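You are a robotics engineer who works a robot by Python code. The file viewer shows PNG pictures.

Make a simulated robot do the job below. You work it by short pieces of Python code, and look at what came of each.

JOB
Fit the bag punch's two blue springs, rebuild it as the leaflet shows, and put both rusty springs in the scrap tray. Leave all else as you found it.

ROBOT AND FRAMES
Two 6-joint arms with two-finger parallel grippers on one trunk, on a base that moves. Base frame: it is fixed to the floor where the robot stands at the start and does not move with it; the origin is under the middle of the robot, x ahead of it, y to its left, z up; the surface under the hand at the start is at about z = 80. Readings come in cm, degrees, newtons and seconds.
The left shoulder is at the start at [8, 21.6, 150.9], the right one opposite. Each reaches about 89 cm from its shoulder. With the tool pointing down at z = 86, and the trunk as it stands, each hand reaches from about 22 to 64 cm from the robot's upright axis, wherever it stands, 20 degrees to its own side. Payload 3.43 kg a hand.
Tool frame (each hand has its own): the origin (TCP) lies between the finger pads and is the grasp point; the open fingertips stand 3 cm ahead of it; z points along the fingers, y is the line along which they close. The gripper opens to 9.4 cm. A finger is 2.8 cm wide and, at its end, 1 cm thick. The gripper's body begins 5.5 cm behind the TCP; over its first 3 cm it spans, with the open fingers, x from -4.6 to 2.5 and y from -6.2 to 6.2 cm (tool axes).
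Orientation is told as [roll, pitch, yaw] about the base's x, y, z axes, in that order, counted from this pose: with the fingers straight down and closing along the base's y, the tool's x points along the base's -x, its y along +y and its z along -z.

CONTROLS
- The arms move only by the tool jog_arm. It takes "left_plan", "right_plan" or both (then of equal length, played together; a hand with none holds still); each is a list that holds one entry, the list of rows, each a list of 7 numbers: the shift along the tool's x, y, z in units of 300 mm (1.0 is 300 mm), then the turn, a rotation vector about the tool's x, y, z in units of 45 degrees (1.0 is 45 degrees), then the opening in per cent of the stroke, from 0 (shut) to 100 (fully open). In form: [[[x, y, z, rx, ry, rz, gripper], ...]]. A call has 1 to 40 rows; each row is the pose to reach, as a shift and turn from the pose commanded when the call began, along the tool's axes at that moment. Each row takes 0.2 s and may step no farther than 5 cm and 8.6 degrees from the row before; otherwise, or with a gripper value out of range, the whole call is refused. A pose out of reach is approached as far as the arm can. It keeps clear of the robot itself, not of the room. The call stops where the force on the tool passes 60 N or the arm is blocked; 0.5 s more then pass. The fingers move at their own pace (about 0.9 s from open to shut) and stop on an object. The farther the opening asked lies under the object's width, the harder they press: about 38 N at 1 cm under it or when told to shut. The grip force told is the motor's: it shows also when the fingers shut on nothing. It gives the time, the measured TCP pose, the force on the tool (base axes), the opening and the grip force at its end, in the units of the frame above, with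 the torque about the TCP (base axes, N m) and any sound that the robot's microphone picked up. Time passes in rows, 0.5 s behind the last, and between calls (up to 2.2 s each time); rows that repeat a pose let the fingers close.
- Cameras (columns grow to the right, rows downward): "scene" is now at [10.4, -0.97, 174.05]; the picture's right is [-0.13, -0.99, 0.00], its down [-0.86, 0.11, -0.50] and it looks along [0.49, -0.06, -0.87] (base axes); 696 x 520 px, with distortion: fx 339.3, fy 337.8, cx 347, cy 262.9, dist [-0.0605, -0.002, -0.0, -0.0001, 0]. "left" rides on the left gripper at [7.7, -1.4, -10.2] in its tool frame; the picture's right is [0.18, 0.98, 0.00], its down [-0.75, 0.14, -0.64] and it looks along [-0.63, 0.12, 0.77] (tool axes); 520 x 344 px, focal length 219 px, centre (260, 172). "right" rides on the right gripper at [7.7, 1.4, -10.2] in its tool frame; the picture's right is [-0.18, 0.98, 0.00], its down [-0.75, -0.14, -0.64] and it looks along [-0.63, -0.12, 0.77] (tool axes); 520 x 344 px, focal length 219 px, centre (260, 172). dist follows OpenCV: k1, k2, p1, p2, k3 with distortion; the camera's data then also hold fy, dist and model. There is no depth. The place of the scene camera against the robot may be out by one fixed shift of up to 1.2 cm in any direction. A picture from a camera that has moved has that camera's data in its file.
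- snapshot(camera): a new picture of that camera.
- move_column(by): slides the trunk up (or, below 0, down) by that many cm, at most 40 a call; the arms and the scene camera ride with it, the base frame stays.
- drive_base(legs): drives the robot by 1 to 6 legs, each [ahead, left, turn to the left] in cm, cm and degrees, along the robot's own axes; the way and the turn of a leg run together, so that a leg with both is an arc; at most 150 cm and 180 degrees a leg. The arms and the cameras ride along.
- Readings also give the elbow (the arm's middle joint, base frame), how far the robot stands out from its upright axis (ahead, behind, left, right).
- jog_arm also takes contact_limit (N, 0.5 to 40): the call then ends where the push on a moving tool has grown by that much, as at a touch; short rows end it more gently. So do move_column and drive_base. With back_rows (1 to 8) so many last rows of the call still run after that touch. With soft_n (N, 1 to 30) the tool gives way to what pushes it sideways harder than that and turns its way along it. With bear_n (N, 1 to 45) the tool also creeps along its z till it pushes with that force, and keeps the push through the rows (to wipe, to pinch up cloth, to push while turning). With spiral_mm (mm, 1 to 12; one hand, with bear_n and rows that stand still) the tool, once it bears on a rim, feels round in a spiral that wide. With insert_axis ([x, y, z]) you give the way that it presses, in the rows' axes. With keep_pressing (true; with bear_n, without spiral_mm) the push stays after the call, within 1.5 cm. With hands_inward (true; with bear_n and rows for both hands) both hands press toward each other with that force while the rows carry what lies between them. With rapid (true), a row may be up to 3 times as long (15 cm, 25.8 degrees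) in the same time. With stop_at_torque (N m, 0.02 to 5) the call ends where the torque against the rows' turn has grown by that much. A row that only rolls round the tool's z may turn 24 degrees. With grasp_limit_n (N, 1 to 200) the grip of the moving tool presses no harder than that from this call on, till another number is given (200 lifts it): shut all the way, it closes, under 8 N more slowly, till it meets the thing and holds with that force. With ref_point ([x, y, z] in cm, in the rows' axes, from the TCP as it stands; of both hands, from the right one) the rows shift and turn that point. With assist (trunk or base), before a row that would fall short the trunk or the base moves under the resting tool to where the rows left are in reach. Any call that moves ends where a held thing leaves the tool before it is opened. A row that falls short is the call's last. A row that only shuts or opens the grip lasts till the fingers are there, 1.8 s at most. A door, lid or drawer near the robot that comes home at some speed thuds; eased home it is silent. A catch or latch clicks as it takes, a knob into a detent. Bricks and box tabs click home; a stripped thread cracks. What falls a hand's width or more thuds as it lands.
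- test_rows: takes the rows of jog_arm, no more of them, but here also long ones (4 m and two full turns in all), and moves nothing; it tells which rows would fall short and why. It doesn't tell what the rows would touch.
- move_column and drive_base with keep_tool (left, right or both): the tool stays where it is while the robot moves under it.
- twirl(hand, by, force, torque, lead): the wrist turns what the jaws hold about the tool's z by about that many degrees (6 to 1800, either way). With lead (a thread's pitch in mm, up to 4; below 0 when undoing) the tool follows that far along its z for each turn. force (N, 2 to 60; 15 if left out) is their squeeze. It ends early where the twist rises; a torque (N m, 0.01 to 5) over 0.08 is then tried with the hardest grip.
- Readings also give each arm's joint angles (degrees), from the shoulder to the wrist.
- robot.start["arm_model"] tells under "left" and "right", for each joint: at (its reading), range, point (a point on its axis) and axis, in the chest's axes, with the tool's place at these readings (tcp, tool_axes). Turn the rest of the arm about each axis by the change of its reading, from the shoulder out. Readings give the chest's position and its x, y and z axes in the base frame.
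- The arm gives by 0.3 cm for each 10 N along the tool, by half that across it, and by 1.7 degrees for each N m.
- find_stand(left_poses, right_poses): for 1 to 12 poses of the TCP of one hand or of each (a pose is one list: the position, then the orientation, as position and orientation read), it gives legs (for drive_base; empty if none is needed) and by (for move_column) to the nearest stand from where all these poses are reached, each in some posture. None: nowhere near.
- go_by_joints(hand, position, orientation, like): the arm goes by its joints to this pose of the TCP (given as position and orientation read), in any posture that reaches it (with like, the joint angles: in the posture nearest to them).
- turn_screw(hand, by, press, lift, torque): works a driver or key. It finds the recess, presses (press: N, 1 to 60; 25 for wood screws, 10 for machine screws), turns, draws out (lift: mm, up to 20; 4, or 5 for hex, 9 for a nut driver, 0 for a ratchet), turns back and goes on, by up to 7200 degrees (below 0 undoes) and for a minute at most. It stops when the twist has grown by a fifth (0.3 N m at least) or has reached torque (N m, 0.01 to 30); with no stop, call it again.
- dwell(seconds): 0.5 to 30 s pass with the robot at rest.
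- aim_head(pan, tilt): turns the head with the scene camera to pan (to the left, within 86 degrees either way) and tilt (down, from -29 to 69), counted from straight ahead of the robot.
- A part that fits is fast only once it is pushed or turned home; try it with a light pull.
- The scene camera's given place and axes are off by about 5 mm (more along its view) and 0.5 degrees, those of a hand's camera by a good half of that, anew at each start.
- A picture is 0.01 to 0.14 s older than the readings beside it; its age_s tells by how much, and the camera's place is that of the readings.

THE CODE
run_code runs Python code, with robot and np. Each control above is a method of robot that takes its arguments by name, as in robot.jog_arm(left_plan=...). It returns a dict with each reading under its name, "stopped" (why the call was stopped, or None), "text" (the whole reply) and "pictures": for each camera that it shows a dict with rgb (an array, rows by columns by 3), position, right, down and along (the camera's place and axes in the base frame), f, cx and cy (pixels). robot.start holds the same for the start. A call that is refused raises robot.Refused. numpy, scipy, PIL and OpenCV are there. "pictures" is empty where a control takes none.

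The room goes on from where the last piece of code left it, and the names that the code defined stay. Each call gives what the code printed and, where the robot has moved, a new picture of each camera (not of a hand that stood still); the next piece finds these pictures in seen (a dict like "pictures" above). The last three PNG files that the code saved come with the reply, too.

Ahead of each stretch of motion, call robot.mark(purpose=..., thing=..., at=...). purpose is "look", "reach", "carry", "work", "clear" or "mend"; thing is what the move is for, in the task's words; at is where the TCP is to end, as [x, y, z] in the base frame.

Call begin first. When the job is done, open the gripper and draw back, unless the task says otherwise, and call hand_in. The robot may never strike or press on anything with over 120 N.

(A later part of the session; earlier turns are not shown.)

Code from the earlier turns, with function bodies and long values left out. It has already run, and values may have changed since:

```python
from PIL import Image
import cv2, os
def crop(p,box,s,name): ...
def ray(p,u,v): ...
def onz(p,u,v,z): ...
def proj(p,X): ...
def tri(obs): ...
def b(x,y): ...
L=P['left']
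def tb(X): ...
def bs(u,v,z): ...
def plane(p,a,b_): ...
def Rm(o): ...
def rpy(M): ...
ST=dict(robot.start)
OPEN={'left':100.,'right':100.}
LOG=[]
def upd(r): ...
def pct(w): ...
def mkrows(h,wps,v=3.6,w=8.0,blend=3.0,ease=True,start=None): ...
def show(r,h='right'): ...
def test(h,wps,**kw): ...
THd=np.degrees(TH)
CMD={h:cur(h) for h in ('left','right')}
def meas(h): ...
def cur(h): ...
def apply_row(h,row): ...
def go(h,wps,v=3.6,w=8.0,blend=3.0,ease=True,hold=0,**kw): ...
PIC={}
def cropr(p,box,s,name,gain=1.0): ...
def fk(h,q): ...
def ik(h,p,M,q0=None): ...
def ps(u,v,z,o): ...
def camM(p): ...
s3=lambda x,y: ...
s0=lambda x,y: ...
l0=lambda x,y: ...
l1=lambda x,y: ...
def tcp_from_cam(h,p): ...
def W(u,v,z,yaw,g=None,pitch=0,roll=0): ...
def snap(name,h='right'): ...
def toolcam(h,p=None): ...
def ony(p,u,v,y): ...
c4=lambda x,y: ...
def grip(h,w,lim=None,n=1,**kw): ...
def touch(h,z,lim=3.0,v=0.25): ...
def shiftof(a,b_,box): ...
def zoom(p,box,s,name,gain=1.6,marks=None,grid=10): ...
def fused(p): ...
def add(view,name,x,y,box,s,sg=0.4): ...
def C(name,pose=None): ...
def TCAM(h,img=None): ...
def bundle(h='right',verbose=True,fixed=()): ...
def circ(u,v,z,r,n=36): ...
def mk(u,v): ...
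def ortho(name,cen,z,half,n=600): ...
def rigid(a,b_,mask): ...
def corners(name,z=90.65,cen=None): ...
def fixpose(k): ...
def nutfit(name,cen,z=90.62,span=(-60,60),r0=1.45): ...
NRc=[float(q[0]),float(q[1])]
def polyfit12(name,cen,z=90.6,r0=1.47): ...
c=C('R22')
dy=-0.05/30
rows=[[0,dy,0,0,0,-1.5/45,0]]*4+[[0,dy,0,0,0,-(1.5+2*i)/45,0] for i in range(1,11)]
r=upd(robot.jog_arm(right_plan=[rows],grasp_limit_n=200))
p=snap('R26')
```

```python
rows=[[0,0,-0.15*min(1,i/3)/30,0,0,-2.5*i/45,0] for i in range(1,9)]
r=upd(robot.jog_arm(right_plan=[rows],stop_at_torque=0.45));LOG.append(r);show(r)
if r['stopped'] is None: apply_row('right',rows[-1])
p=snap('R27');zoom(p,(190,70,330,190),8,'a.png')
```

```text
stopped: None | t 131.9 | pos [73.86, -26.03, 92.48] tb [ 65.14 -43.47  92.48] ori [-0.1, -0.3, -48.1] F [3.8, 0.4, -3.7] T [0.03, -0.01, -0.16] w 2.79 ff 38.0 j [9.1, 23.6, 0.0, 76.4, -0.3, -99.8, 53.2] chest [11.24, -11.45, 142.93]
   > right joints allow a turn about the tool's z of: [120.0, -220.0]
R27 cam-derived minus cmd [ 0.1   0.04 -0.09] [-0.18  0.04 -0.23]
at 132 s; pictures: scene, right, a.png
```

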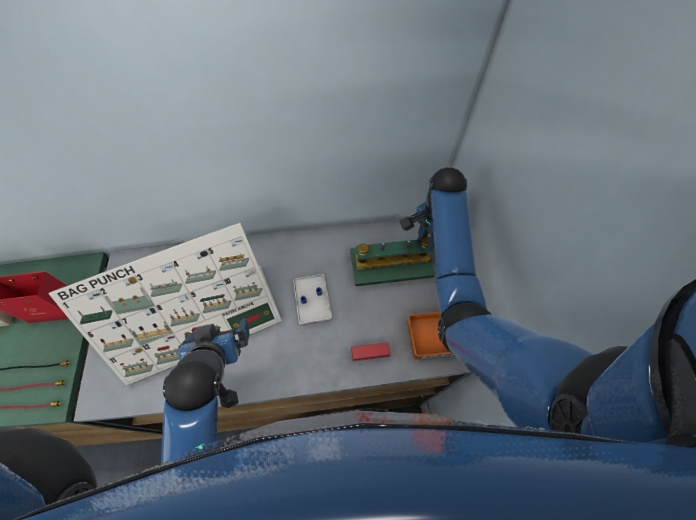

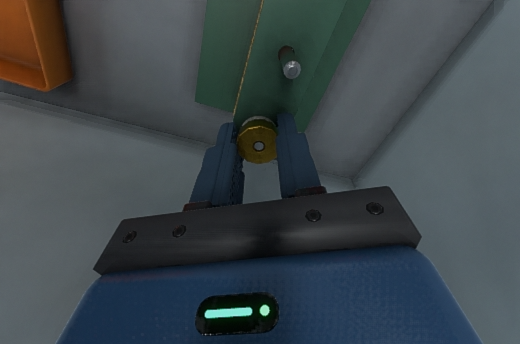

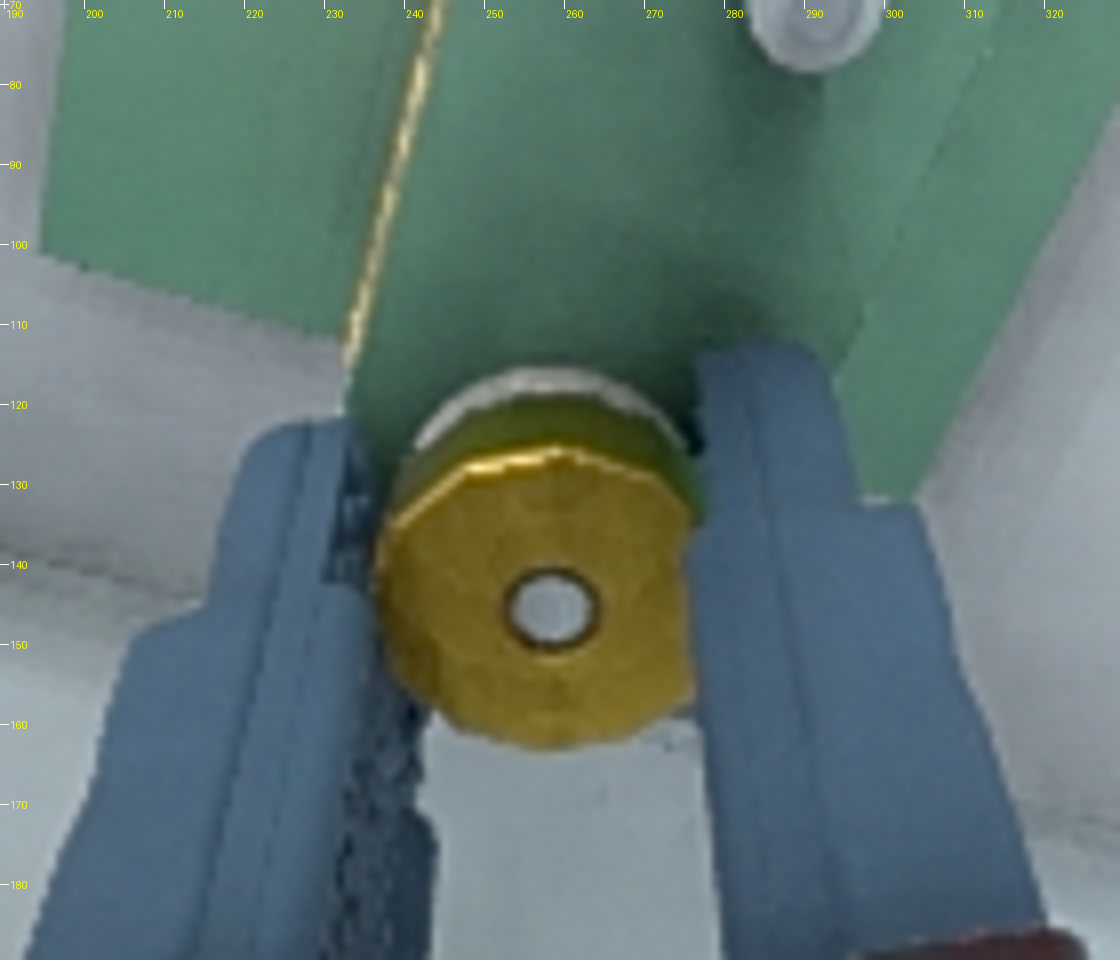

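```python
TOT=45
def step_turn(d,lim=0.4,fix=True,dz=0.):
    F=np.array(ST['right_ft_force']);p0,M0=CMD['right'];s=M0.T@(np.array([F[0],F[1],0])*0.012*fix+[0,0,dz])/30
    n=int(np.ceil(abs(d)/3));rows=[[*(s*min(1,i/2)),0,0,-d*i/n/45,0] for i in range(1,n+1)]
    r=upd(robot.jog_arm(right_plan=[[[float(a) for a in q] for q in rows]],stop_at_torque=lim));LOG.append(r);show(r)
    if r['stopped'] is None: apply_row('right',rows[-1])
    return r
for i in range(2):
    r=step_turn(24);TOT+=24
    p=snap('R28%d'%i);zoom(p,(190,70,330,190),6,'ab'[i]+'.png')
    if r['stopped'] or r['right_ft_force'][2]>-1.2: break
print(TOT)
```

```text
stopped: None | t 133.7 | pos [73.87, -26.0, 92.49] tb [ 65.16 -43.44  92.49] ori [-0.1, -0.2, -24.0] F [3.1, -0.6, -1.2] T [0.03, -0.01, -0.15] w 2.79 ff 38.2 j [9.1, 23.6, 0.0, 76.2, -0.2, -99.8, 29.1] chest [11.21, -11.44, 142.93]
   > right joints allow a turn about the tool's z of: [140.0, -200.0]
R280 cam-derived minus cmd [ 0.04  0.11 -0.2 ] [-0.26 -0.   -0.12]
stopped: None | t 135.6 | pos [73.91, -26.1, 92.46] tb [ 65.17 -43.55  92.46] ori [-0.2, -0.2, 0.3] F [1.8, 3.4, -1.4] T [-0.02, -0.01, -0.11] w 2.79 ff 37.7 j [9.1, 23.5, 0.0, 76.4, -0.2, -99.7, 4.8] chest [11.23, -11.59, 142.91]
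   > right joints allow a turn about the tool's z of: [160.0, -170.0]
R281 cam-derived minus cmd [-0.02  0.13 -0.15] [-0.18 -0.19  0.21]
93
at 136 s; pictures: scene, right, a.png, b.png
```

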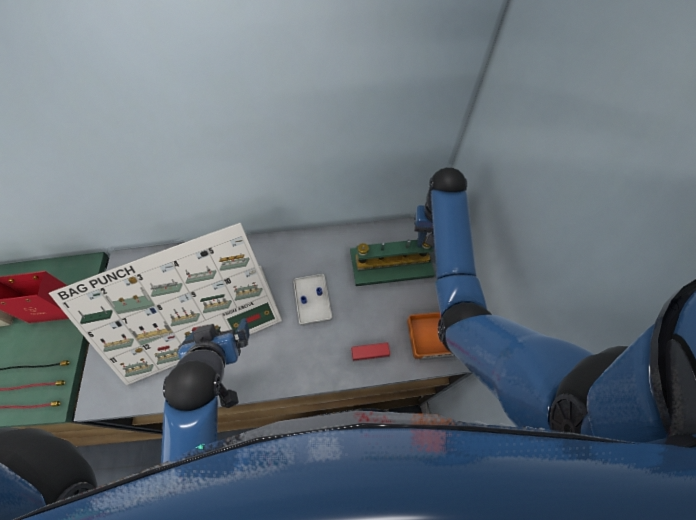

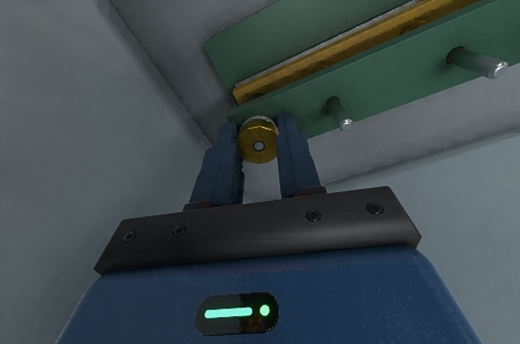

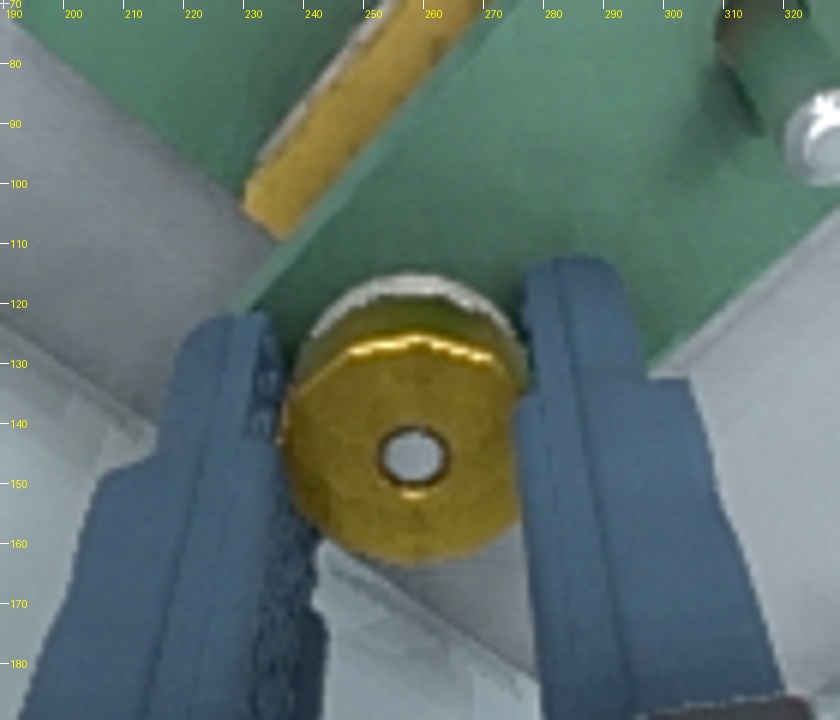

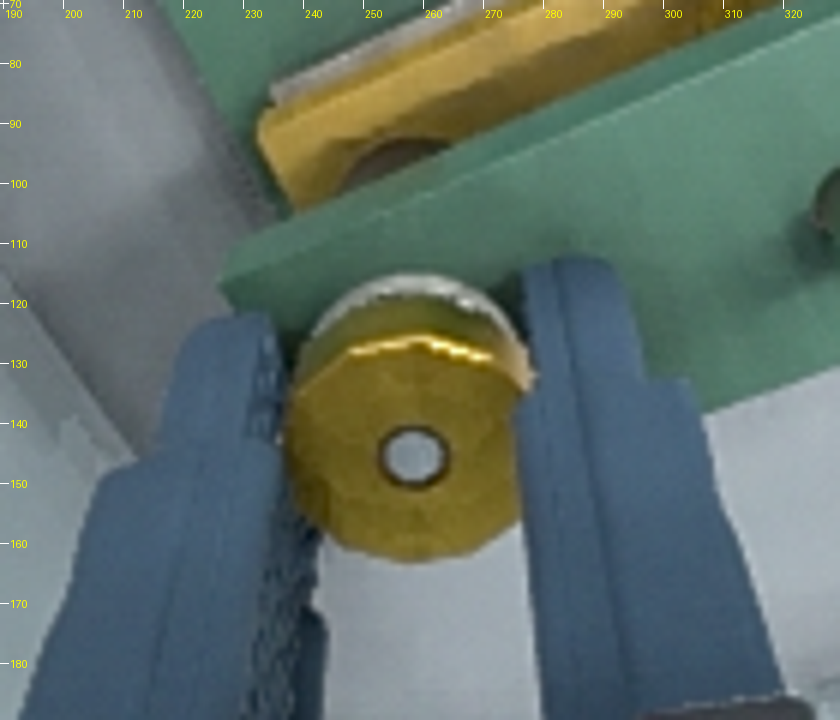

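```python
for i in range(2):
    r=step_turn(22,dz=0.12 if i==0 else 0);TOT+=22
    p=snap('R29%d'%i);zoom(p,(190,70,330,190),6,'ab'[i]+'.png')
    if r['stopped'] or r['right_ft_force'][2]>-1.2: break
print(TOT)
```

```text
stopped: None | t 137.4 | pos [73.93, -26.08, 92.48] tb [ 65.2  -43.53  92.48] ori [-0.1, 0.2, 22.2] F [-0.4, 1.4, -4.0] T [0.04, -0.05, -0.09] w 2.76 ff 37.7 j [9.1, 23.9, 0.0, 75.8, -0.1, -99.9, -17.0] chest [11.13, -11.54, 142.86]
   > right joints allow a turn about the tool's z of: [190.0, -150.0]
R290 cam-derived minus cmd [-0.19  0.18 -0.16] [-0.05  0.26 -0.01]
stopped: None | t 139.4 | pos [73.91, -26.05, 92.49] tb [ 65.19 -43.5   92.49] ori [0.0, 0.2, 44.0] F [-1.6, 3.5, -4.8] T [0.0, 0.02, -0.26] w 2.76 ff 38.3 j [9.1, 23.8, 0.0, 75.9, -0.1, -99.9, -38.9] chest [11.12, -11.49, 142.86]
   > right joints allow a turn about the tool's z of: [210.0, -130.0]
R291 cam-derived minus cmd [ 0.03  0.04 -0.18] [-0.27  0.24 -0.14]
137
at 139 s; pictures: scene, right, a.png, b.png
```

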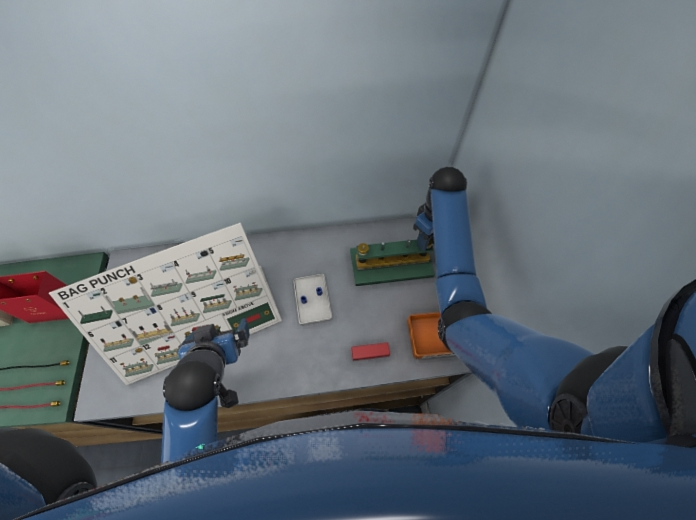

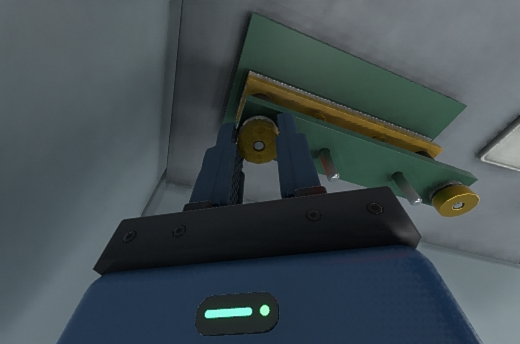

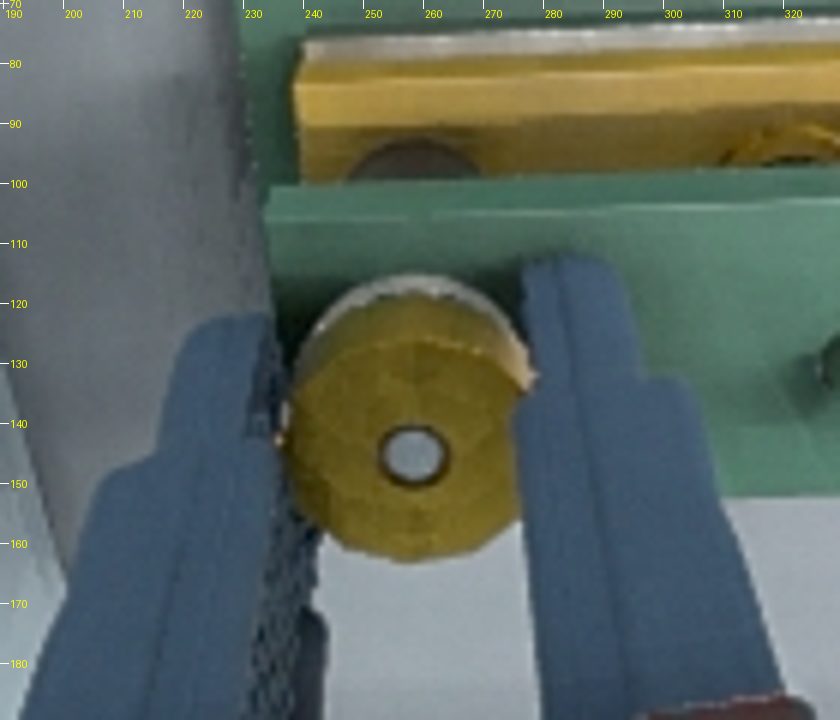

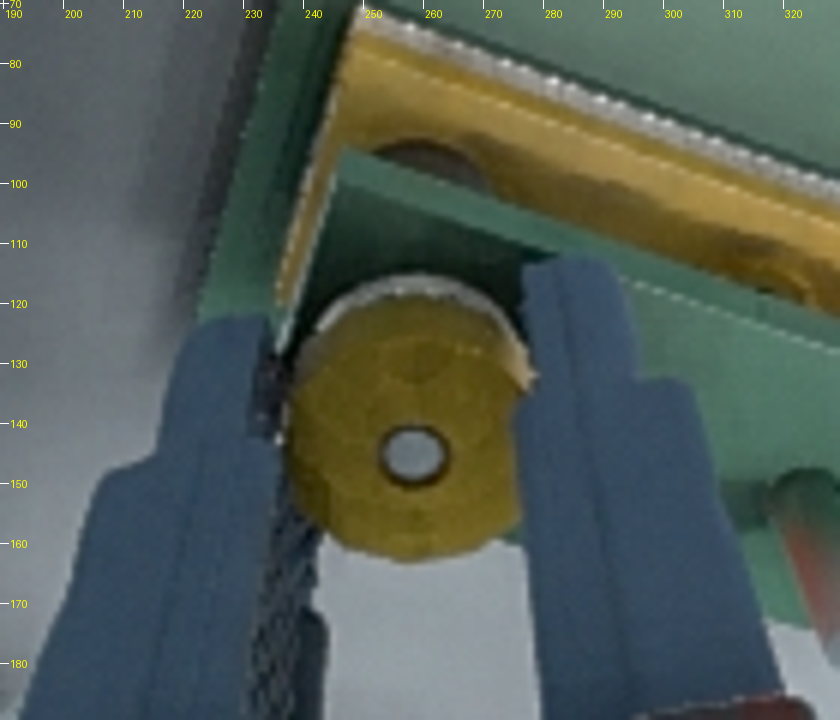

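```python
for i in range(4):
    r=step_turn(-23,lim=0.8,dz=0.38 if i==0 else 0);TOT-=23
    p=snap('R30%d'%i);zoom(p,(190,70,330,190),6,'abcc'[i]+'.png');print('TOT',TOT)
    if r['stopped'] or r['right_ft_force'][2]>-6: break
```

```text
stopped: None | t 141.4 | pos [74.01, -26.2, 92.53] tb [ 65.25 -43.67  92.53] ori [0.2, 0.2, 22.0] F [-2.8, 0.9, -14.9] T [0.03, -0.03, 0.42] w 2.68 ff 37.5 j [9.2, 23.7, 0.0, 76.3, 0.1, -100.3, -16.9] chest [11.35, -11.52, 142.95]
   > right joints allow a turn about the tool's z of: [180.0, -150.0]
R300 cam-derived minus cmd [ 0.01  0.1  -0.54] [0.05 0.32 0.86]
TOT 114
stopped: None | t 143.2 | pos [74.02, -26.22, 92.55] tb [ 65.25 -43.69  92.55] ori [0.2, 0.3, -0.4] F [-2.8, 0.7, -12.2] T [0.04, 0.0, 0.65] w 2.72 ff 38.3 j [9.2, 23.8, 0.0, 76.2, 0.2, -100.3, 5.4] chest [11.31, -11.52, 142.95]
   > right joints allow a turn about the tool's z of: [160.0, -170.0]
R301 cam-derived minus cmd [ 0.1   0.1  -0.53] [0.17 0.37 1.63]
TOT 91
stopped: None | t 145.2 | pos [73.91, -26.17, 92.71] tb [ 65.16 -43.61  92.71] ori [0.1, 0.0, -24.0] F [0.6, 1.7, -9.6] T [-0.01, 0.0, 0.45] w 2.88 ff 38.1 j [9.2, 23.5, 0.0, 77.0, 0.1, -100.4, 29.0] chest [11.34, -11.51, 142.95]
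   > right joints allow a turn about the tool's z of: [140.0, -200.0]
R302 cam-derived minus cmd [ 0.09  0.03 -0.4 ] [ 0.17 -0.01  0.89]
TOT 68
stopped: None | t 147.1 | pos [73.8, -26.05, 92.89] tb [ 65.08 -43.47  92.89] ori [-0.4, 0.2, -47.7] F [-0.4, -1.0, -5.2] T [0.01, -0.02, 0.01] w 2.8 ff 38.3 j [9.1, 23.9, 0.0, 76.6, -0.1, -100.8, 52.9] chest [11.08, -11.66, 142.92]
   > right joints allow a turn about the tool's z of: [120.0, -220.0]
R303 cam-derived minus cmd [ 0.12 -0.01 -0.21] [0.   0.42 0.11]
TOT 45
at 147 s; pictures: scene, right, a.png, b.png, c.png
```

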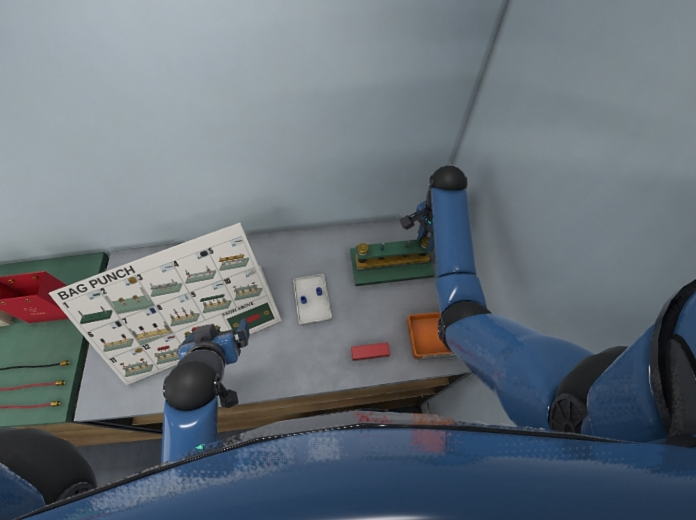

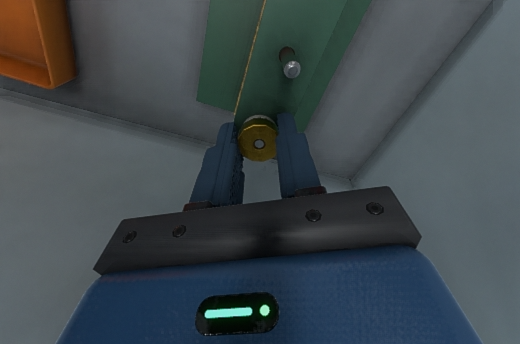

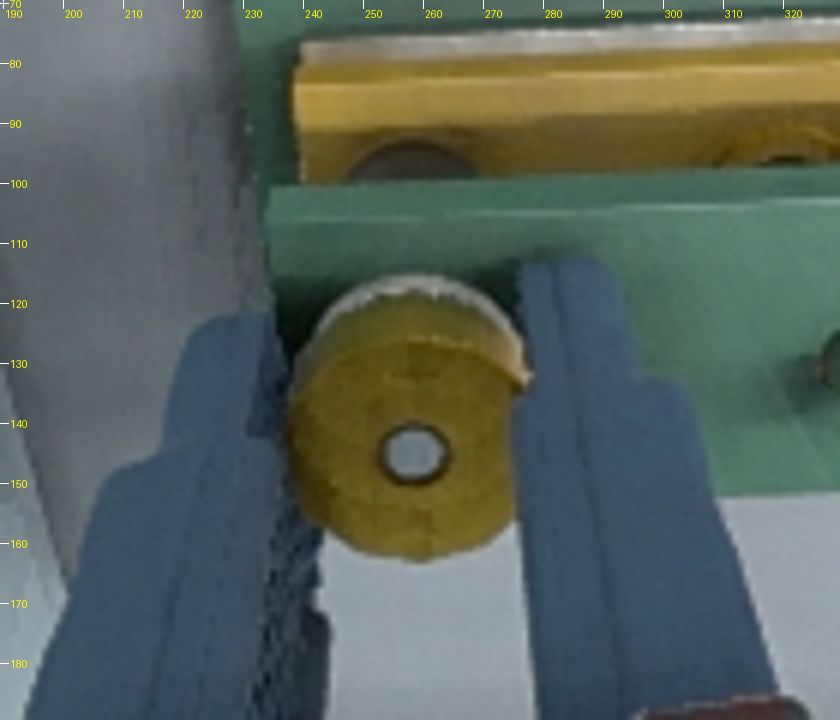

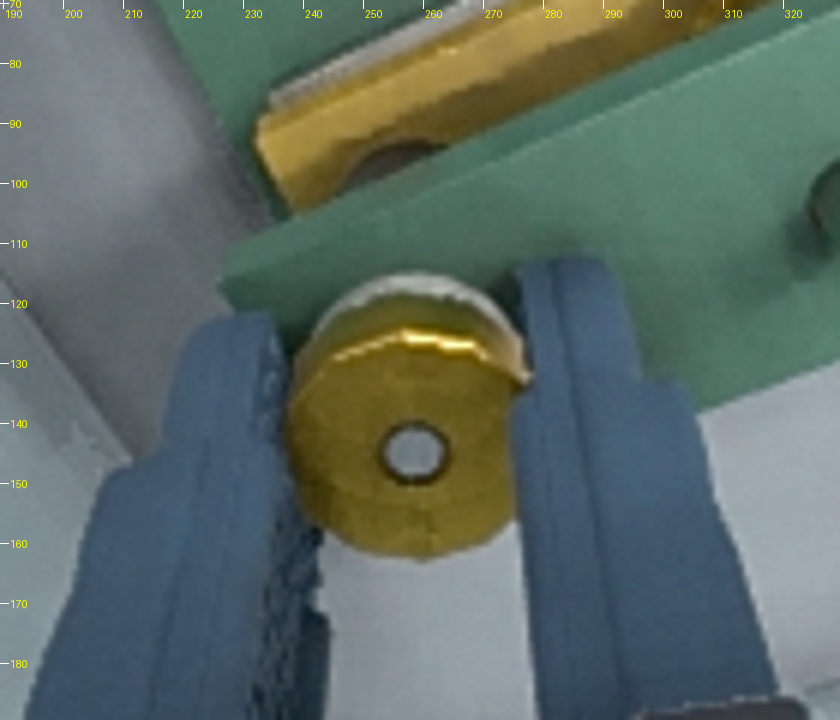

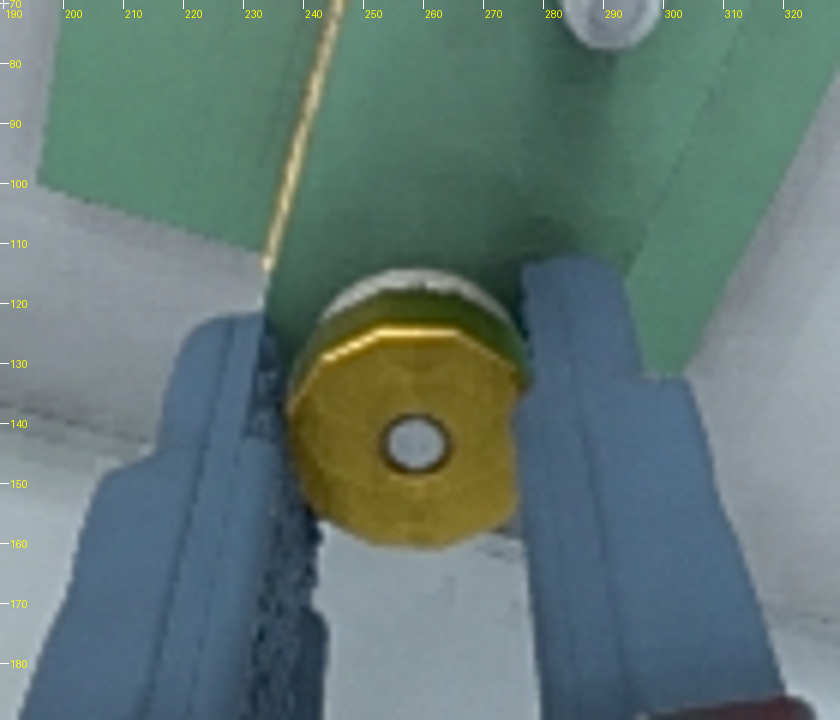

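```python
zoom(PIC['R291'],(420,165,495,230),14,'a.png',gain=1.8)
zoom(PIC['R290'],(440,90,520,190),10,'b.png',gain=1.8)
cropr(PIC['L3'],(295,40,405,100),12,'c.png',1.25)
```

```text
at 147 s; pictures: a.png, b.png, c.png
```

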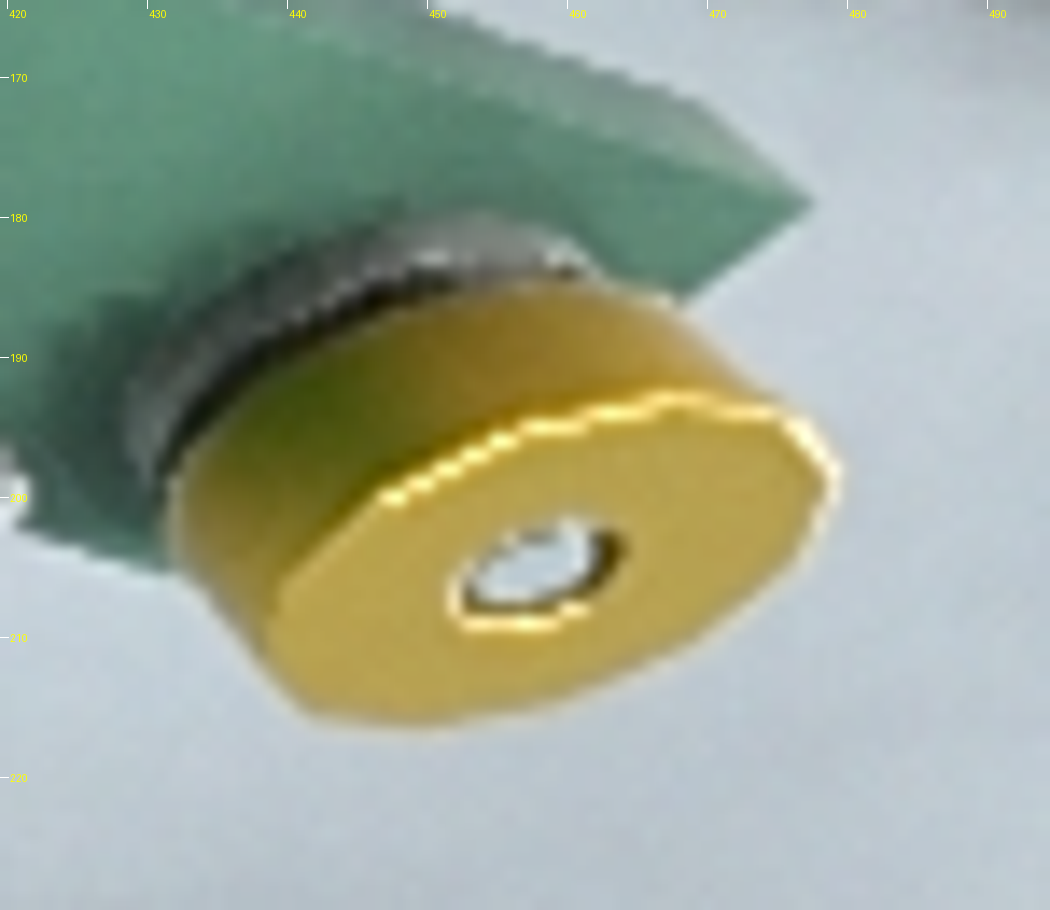

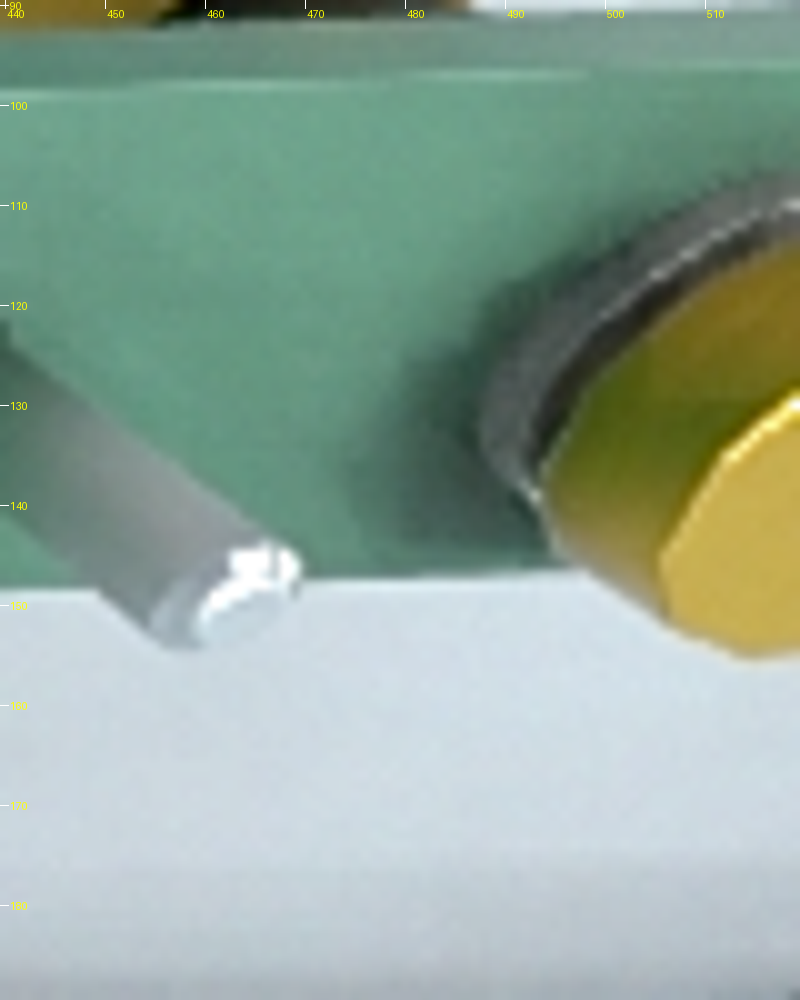

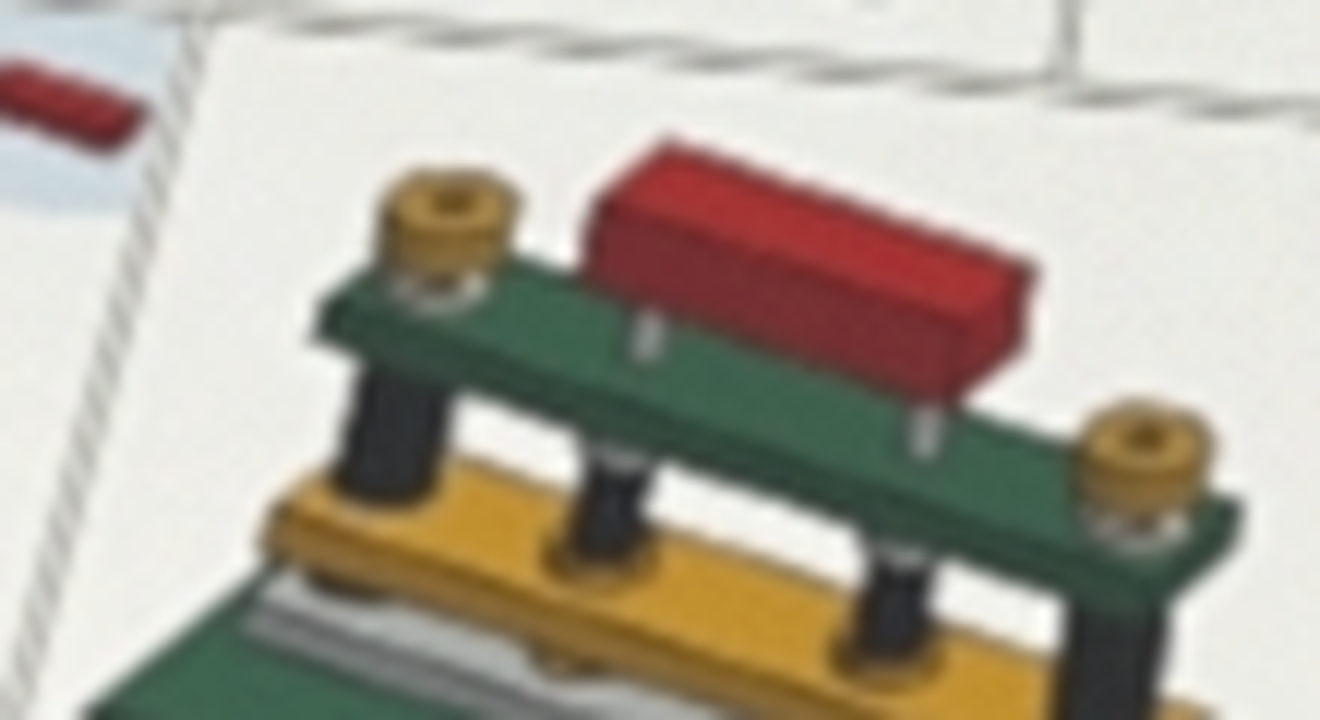

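```python
cropr(L,(400,155,520,215),12,'a.png',1.4)
cropr(PIC['L1'],(355,30,450,160),11,'b.png',1.2)
cropr(L,(375,0,520,50),10,'c.png',1.4)
```

```text
at 147 s; pictures: a.png, b.png, c.png
```

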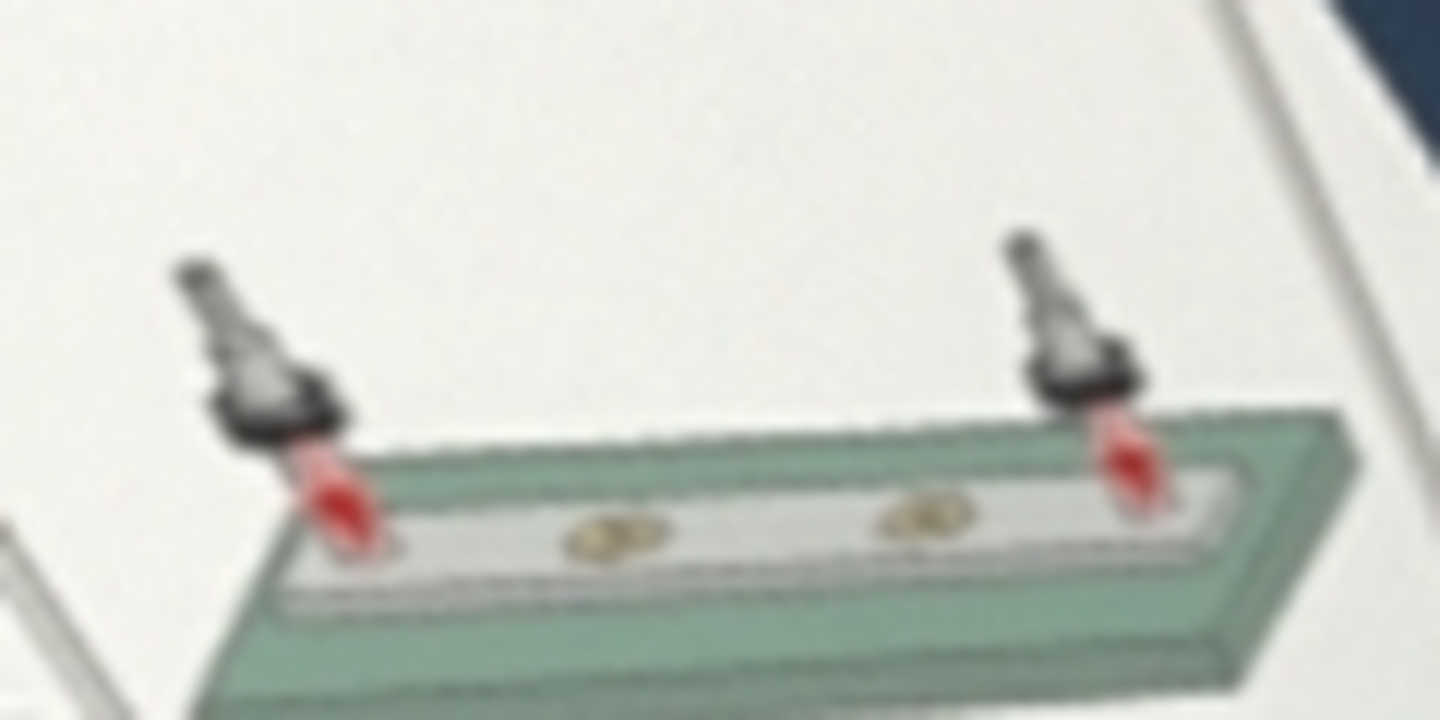

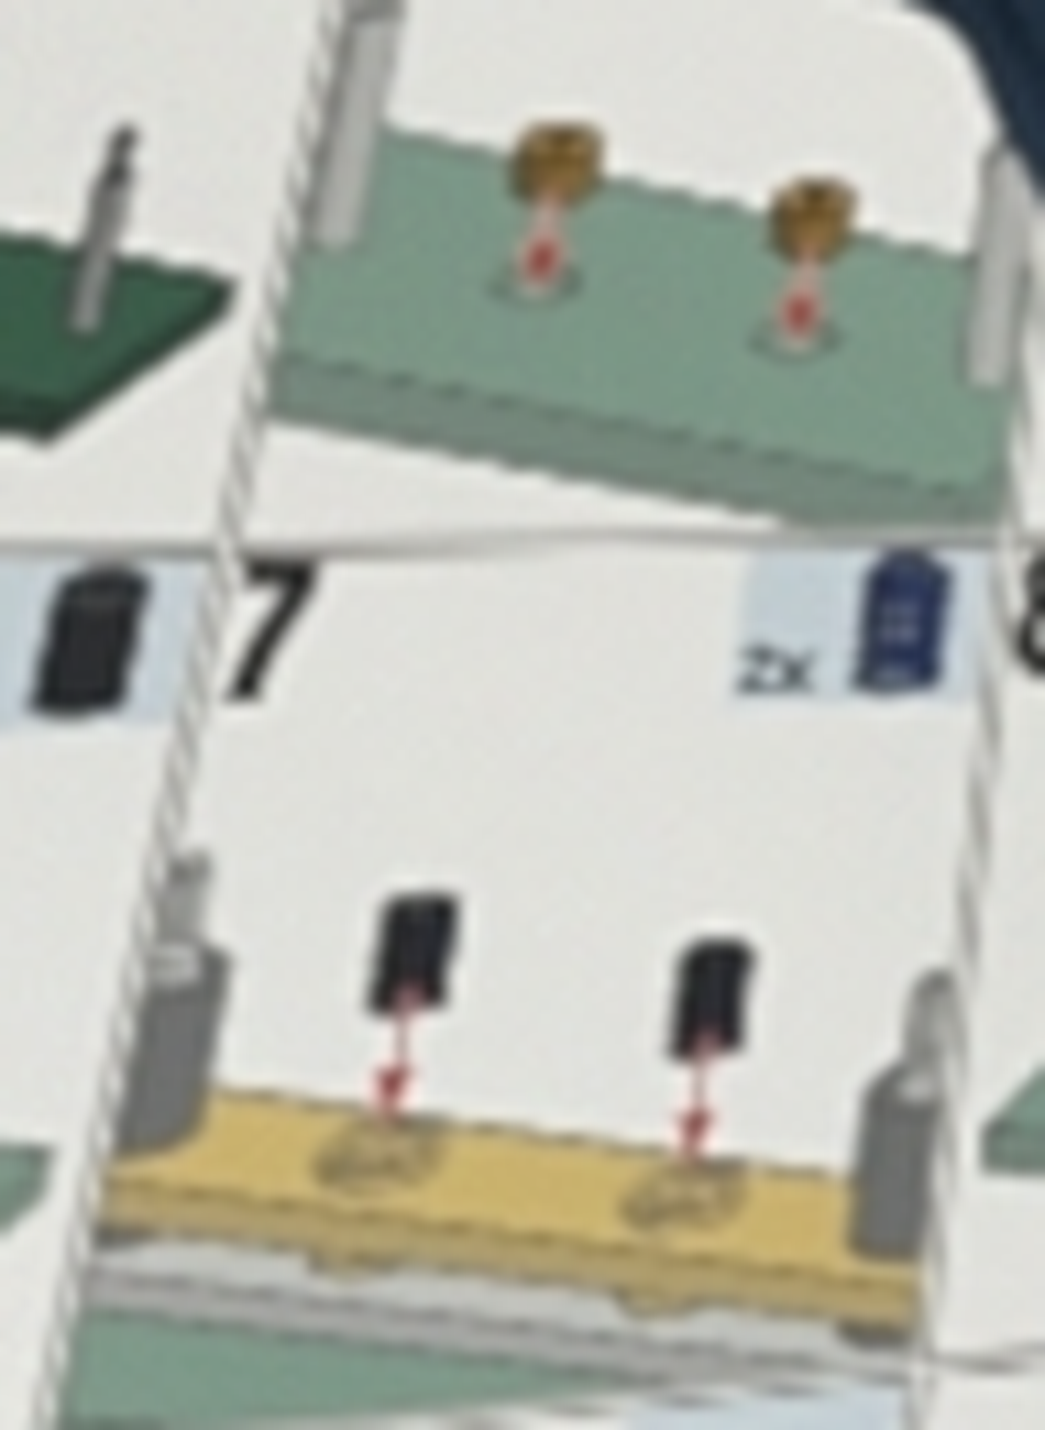

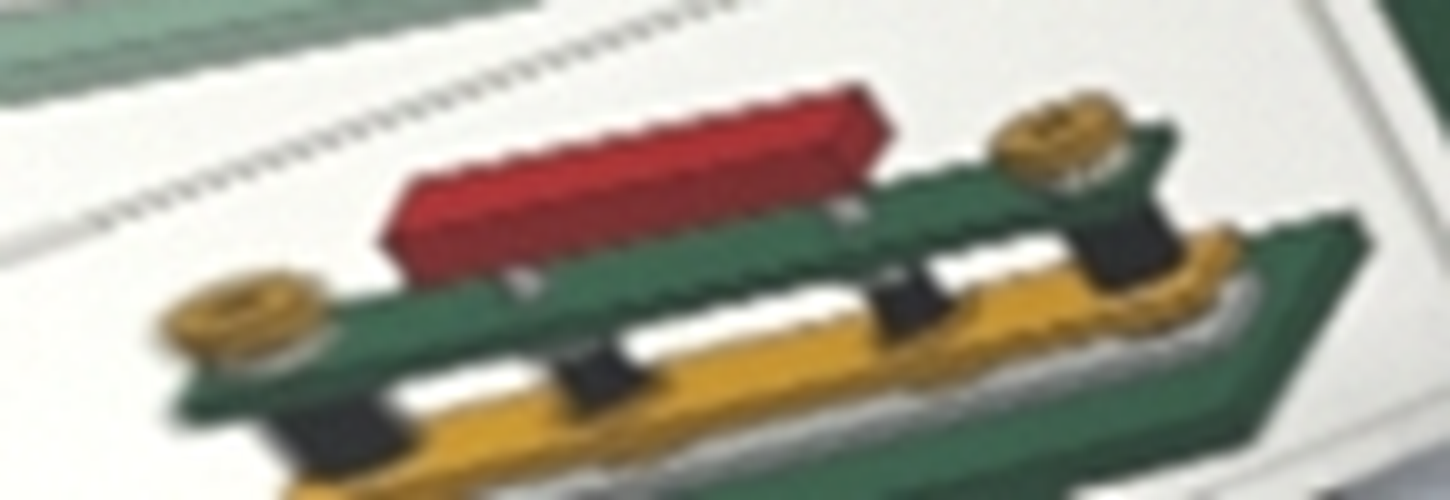

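```python
robot.mark(purpose='mend',thing='right thumb nut',at=list(bs(*NRc,92.35)))
p0,M0=CMD['right'];print(tb(p0),rpy(M0)[2]-THd)
r=grip('right',4.0)
r=go('right',[W(65.06,-43.62,92.42,-107,4.0)],w=8.3,hold=1)
p=snap('R31');zoom(p,(190,70,330,190),8,'a.png')
def disc(name,guess=(258.5,146),rad=7):
    im=PIC[name]['rgb'].astype(float);x0,y0=int(round(guess[0])),int(round(guess[1]))
    for it in range(3):
        sub=im[y0-rad:y0+rad+1,x0-rad:x0+rad+1,2];w=np.clip(sub-(np.percentile(sub,30)+0.3*(sub.max()-np.percentile(sub,30))),0,None);w=np.minimum(w,0.7*w.max())
        yy,xx=np.mgrid[-rad:rad+1,-rad:rad+1];cx=x0+(w*xx).sum()/w.sum();cy=y0+(w*yy).sum()/w.sum();x0,y0=int(round(cx)),int(round(cy))
    return cx,cy
d=disc('R31');print(d,onz(TCAM('right'),*d,1.7))
```

```text
[ 65.04 -43.48  93.  ] -62.20000000000003
stopped: None | t 148.7 | pos [73.84, -26.05, 92.84] tb [ 65.12 -43.48  92.84] ori [-0.4, 0.1, -47.9] F [-0.2, -0.1, -0.6] T [0.0, 0.0, 0.05] w 3.96 ff 0.1 j [9.1, 23.9, 0.0, 76.4, -0.1, -100.6, 53.0] chest [11.07, -11.61, 142.92]
   > right joints allow a turn about the tool's z of: [120.0, -220.0]
stopped: None | t 150.5 | pos [73.94, -26.18, 92.4] tb [ 65.18 -43.63  92.4 ] ori [-0.4, 0.0, -92.4] F [0.2, 0.7, -0.4] T [-0.01, 0.0, 0.0] w 3.96 ff 0.0 j [9.3, 23.9, 0.0, 75.8, 0.0, -99.9, 97.4] chest [11.05, -11.61, 142.92]
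   > right joints allow a turn about the tool's z of: [70.0, -270.0]
   meas-cmd [ 0.12  0.02 -0.02] [0.02 0.4  0.3 ]
R31 cam-derived minus cmd [ 0.16 -0.01 -0.03] [0.08 0.24 0.24]
(np.float64(257.4418583639025), np.float64(145.4194871609534)) [ 0.05 -0.07  1.7 ]
at 151 s; pictures: scene, right, a.png
```

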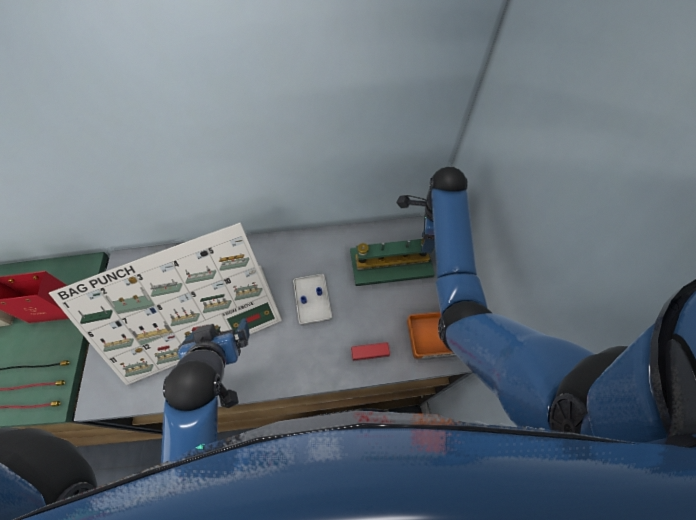

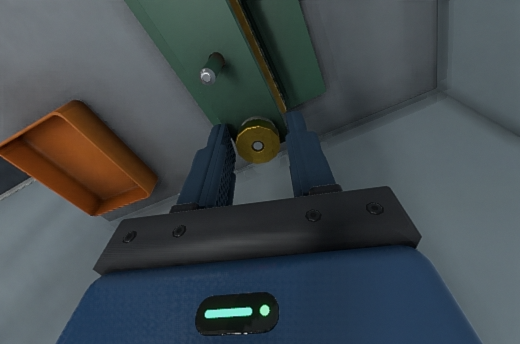

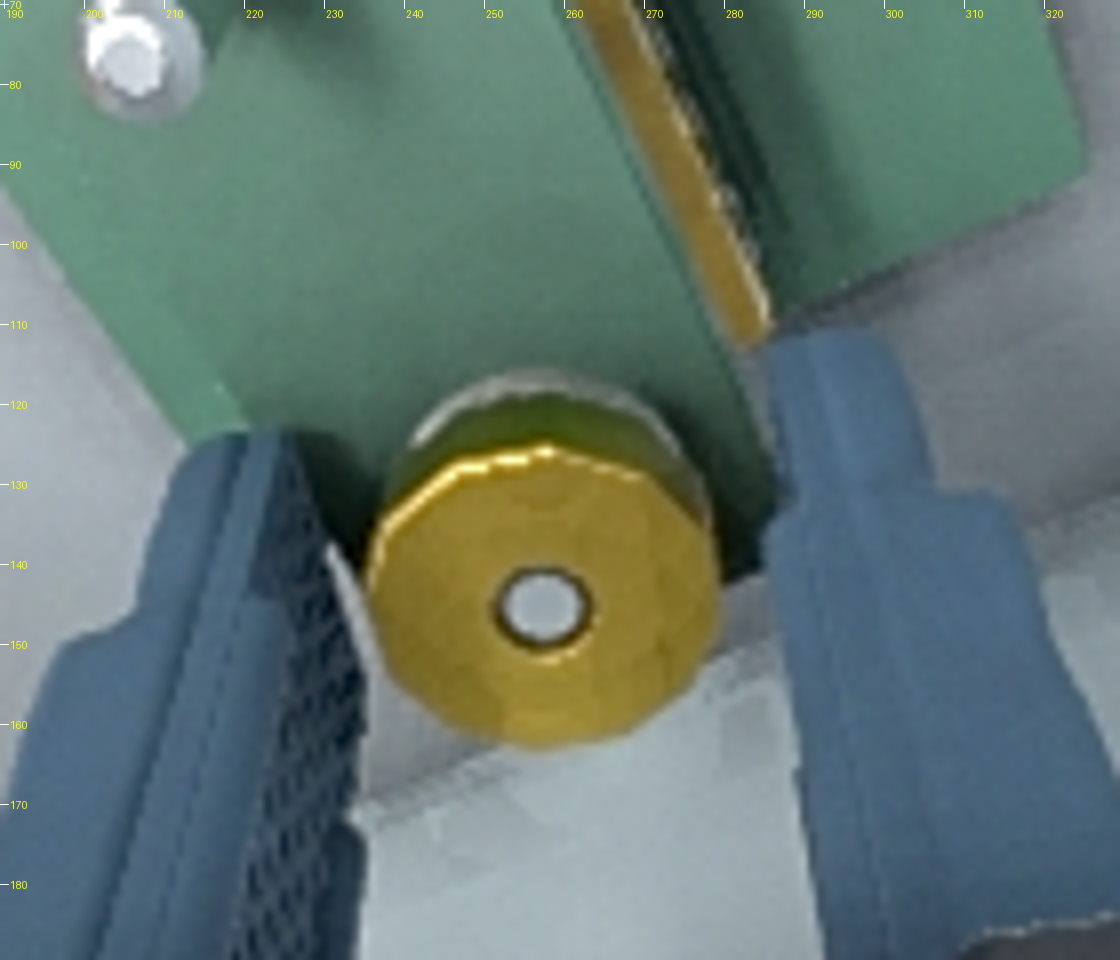

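```python
robot.mark(purpose='work',thing='right thumb nut',at=list(bs(*NRc,92.4)))
dx,dy=0.04/30,-0.07/30
rows=[[dx,dy,0,0,0,0,0]]*4+[[dx,dy,0,0,0,-(2*i)/45,0] for i in range(1,8)]
r=upd(robot.jog_arm(right_plan=[rows],grasp_limit_n=200));LOG.append(r);show(r);OPEN['right']=0
if r['stopped'] is None: apply_row('right',rows[-1])
p=snap('R32');zoom(p,(190,70,330,190),8,'a.png')
```

```text
stopped: None | t 153.5 | pos [73.87, -26.09, 92.43] tb [ 65.14 -43.53  92.43] ori [-0.1, -0.1, -79.6] F [3.0, 0.5, 0.4] T [-0.08, 0.21, -0.52] w 2.8 ff 38.0 j [9.2, 23.6, 0.0, 76.2, -0.1, -99.8, 84.6] chest [11.11, -11.55, 142.83]
   > right joints allow a turn about the tool's z of: [80.0, -250.0]
R32 cam-derived minus cmd [0.13 0.05 0.1 ] [-0.03  0.03 -0.89]
at 153 s; pictures: scene, right, a.png
```

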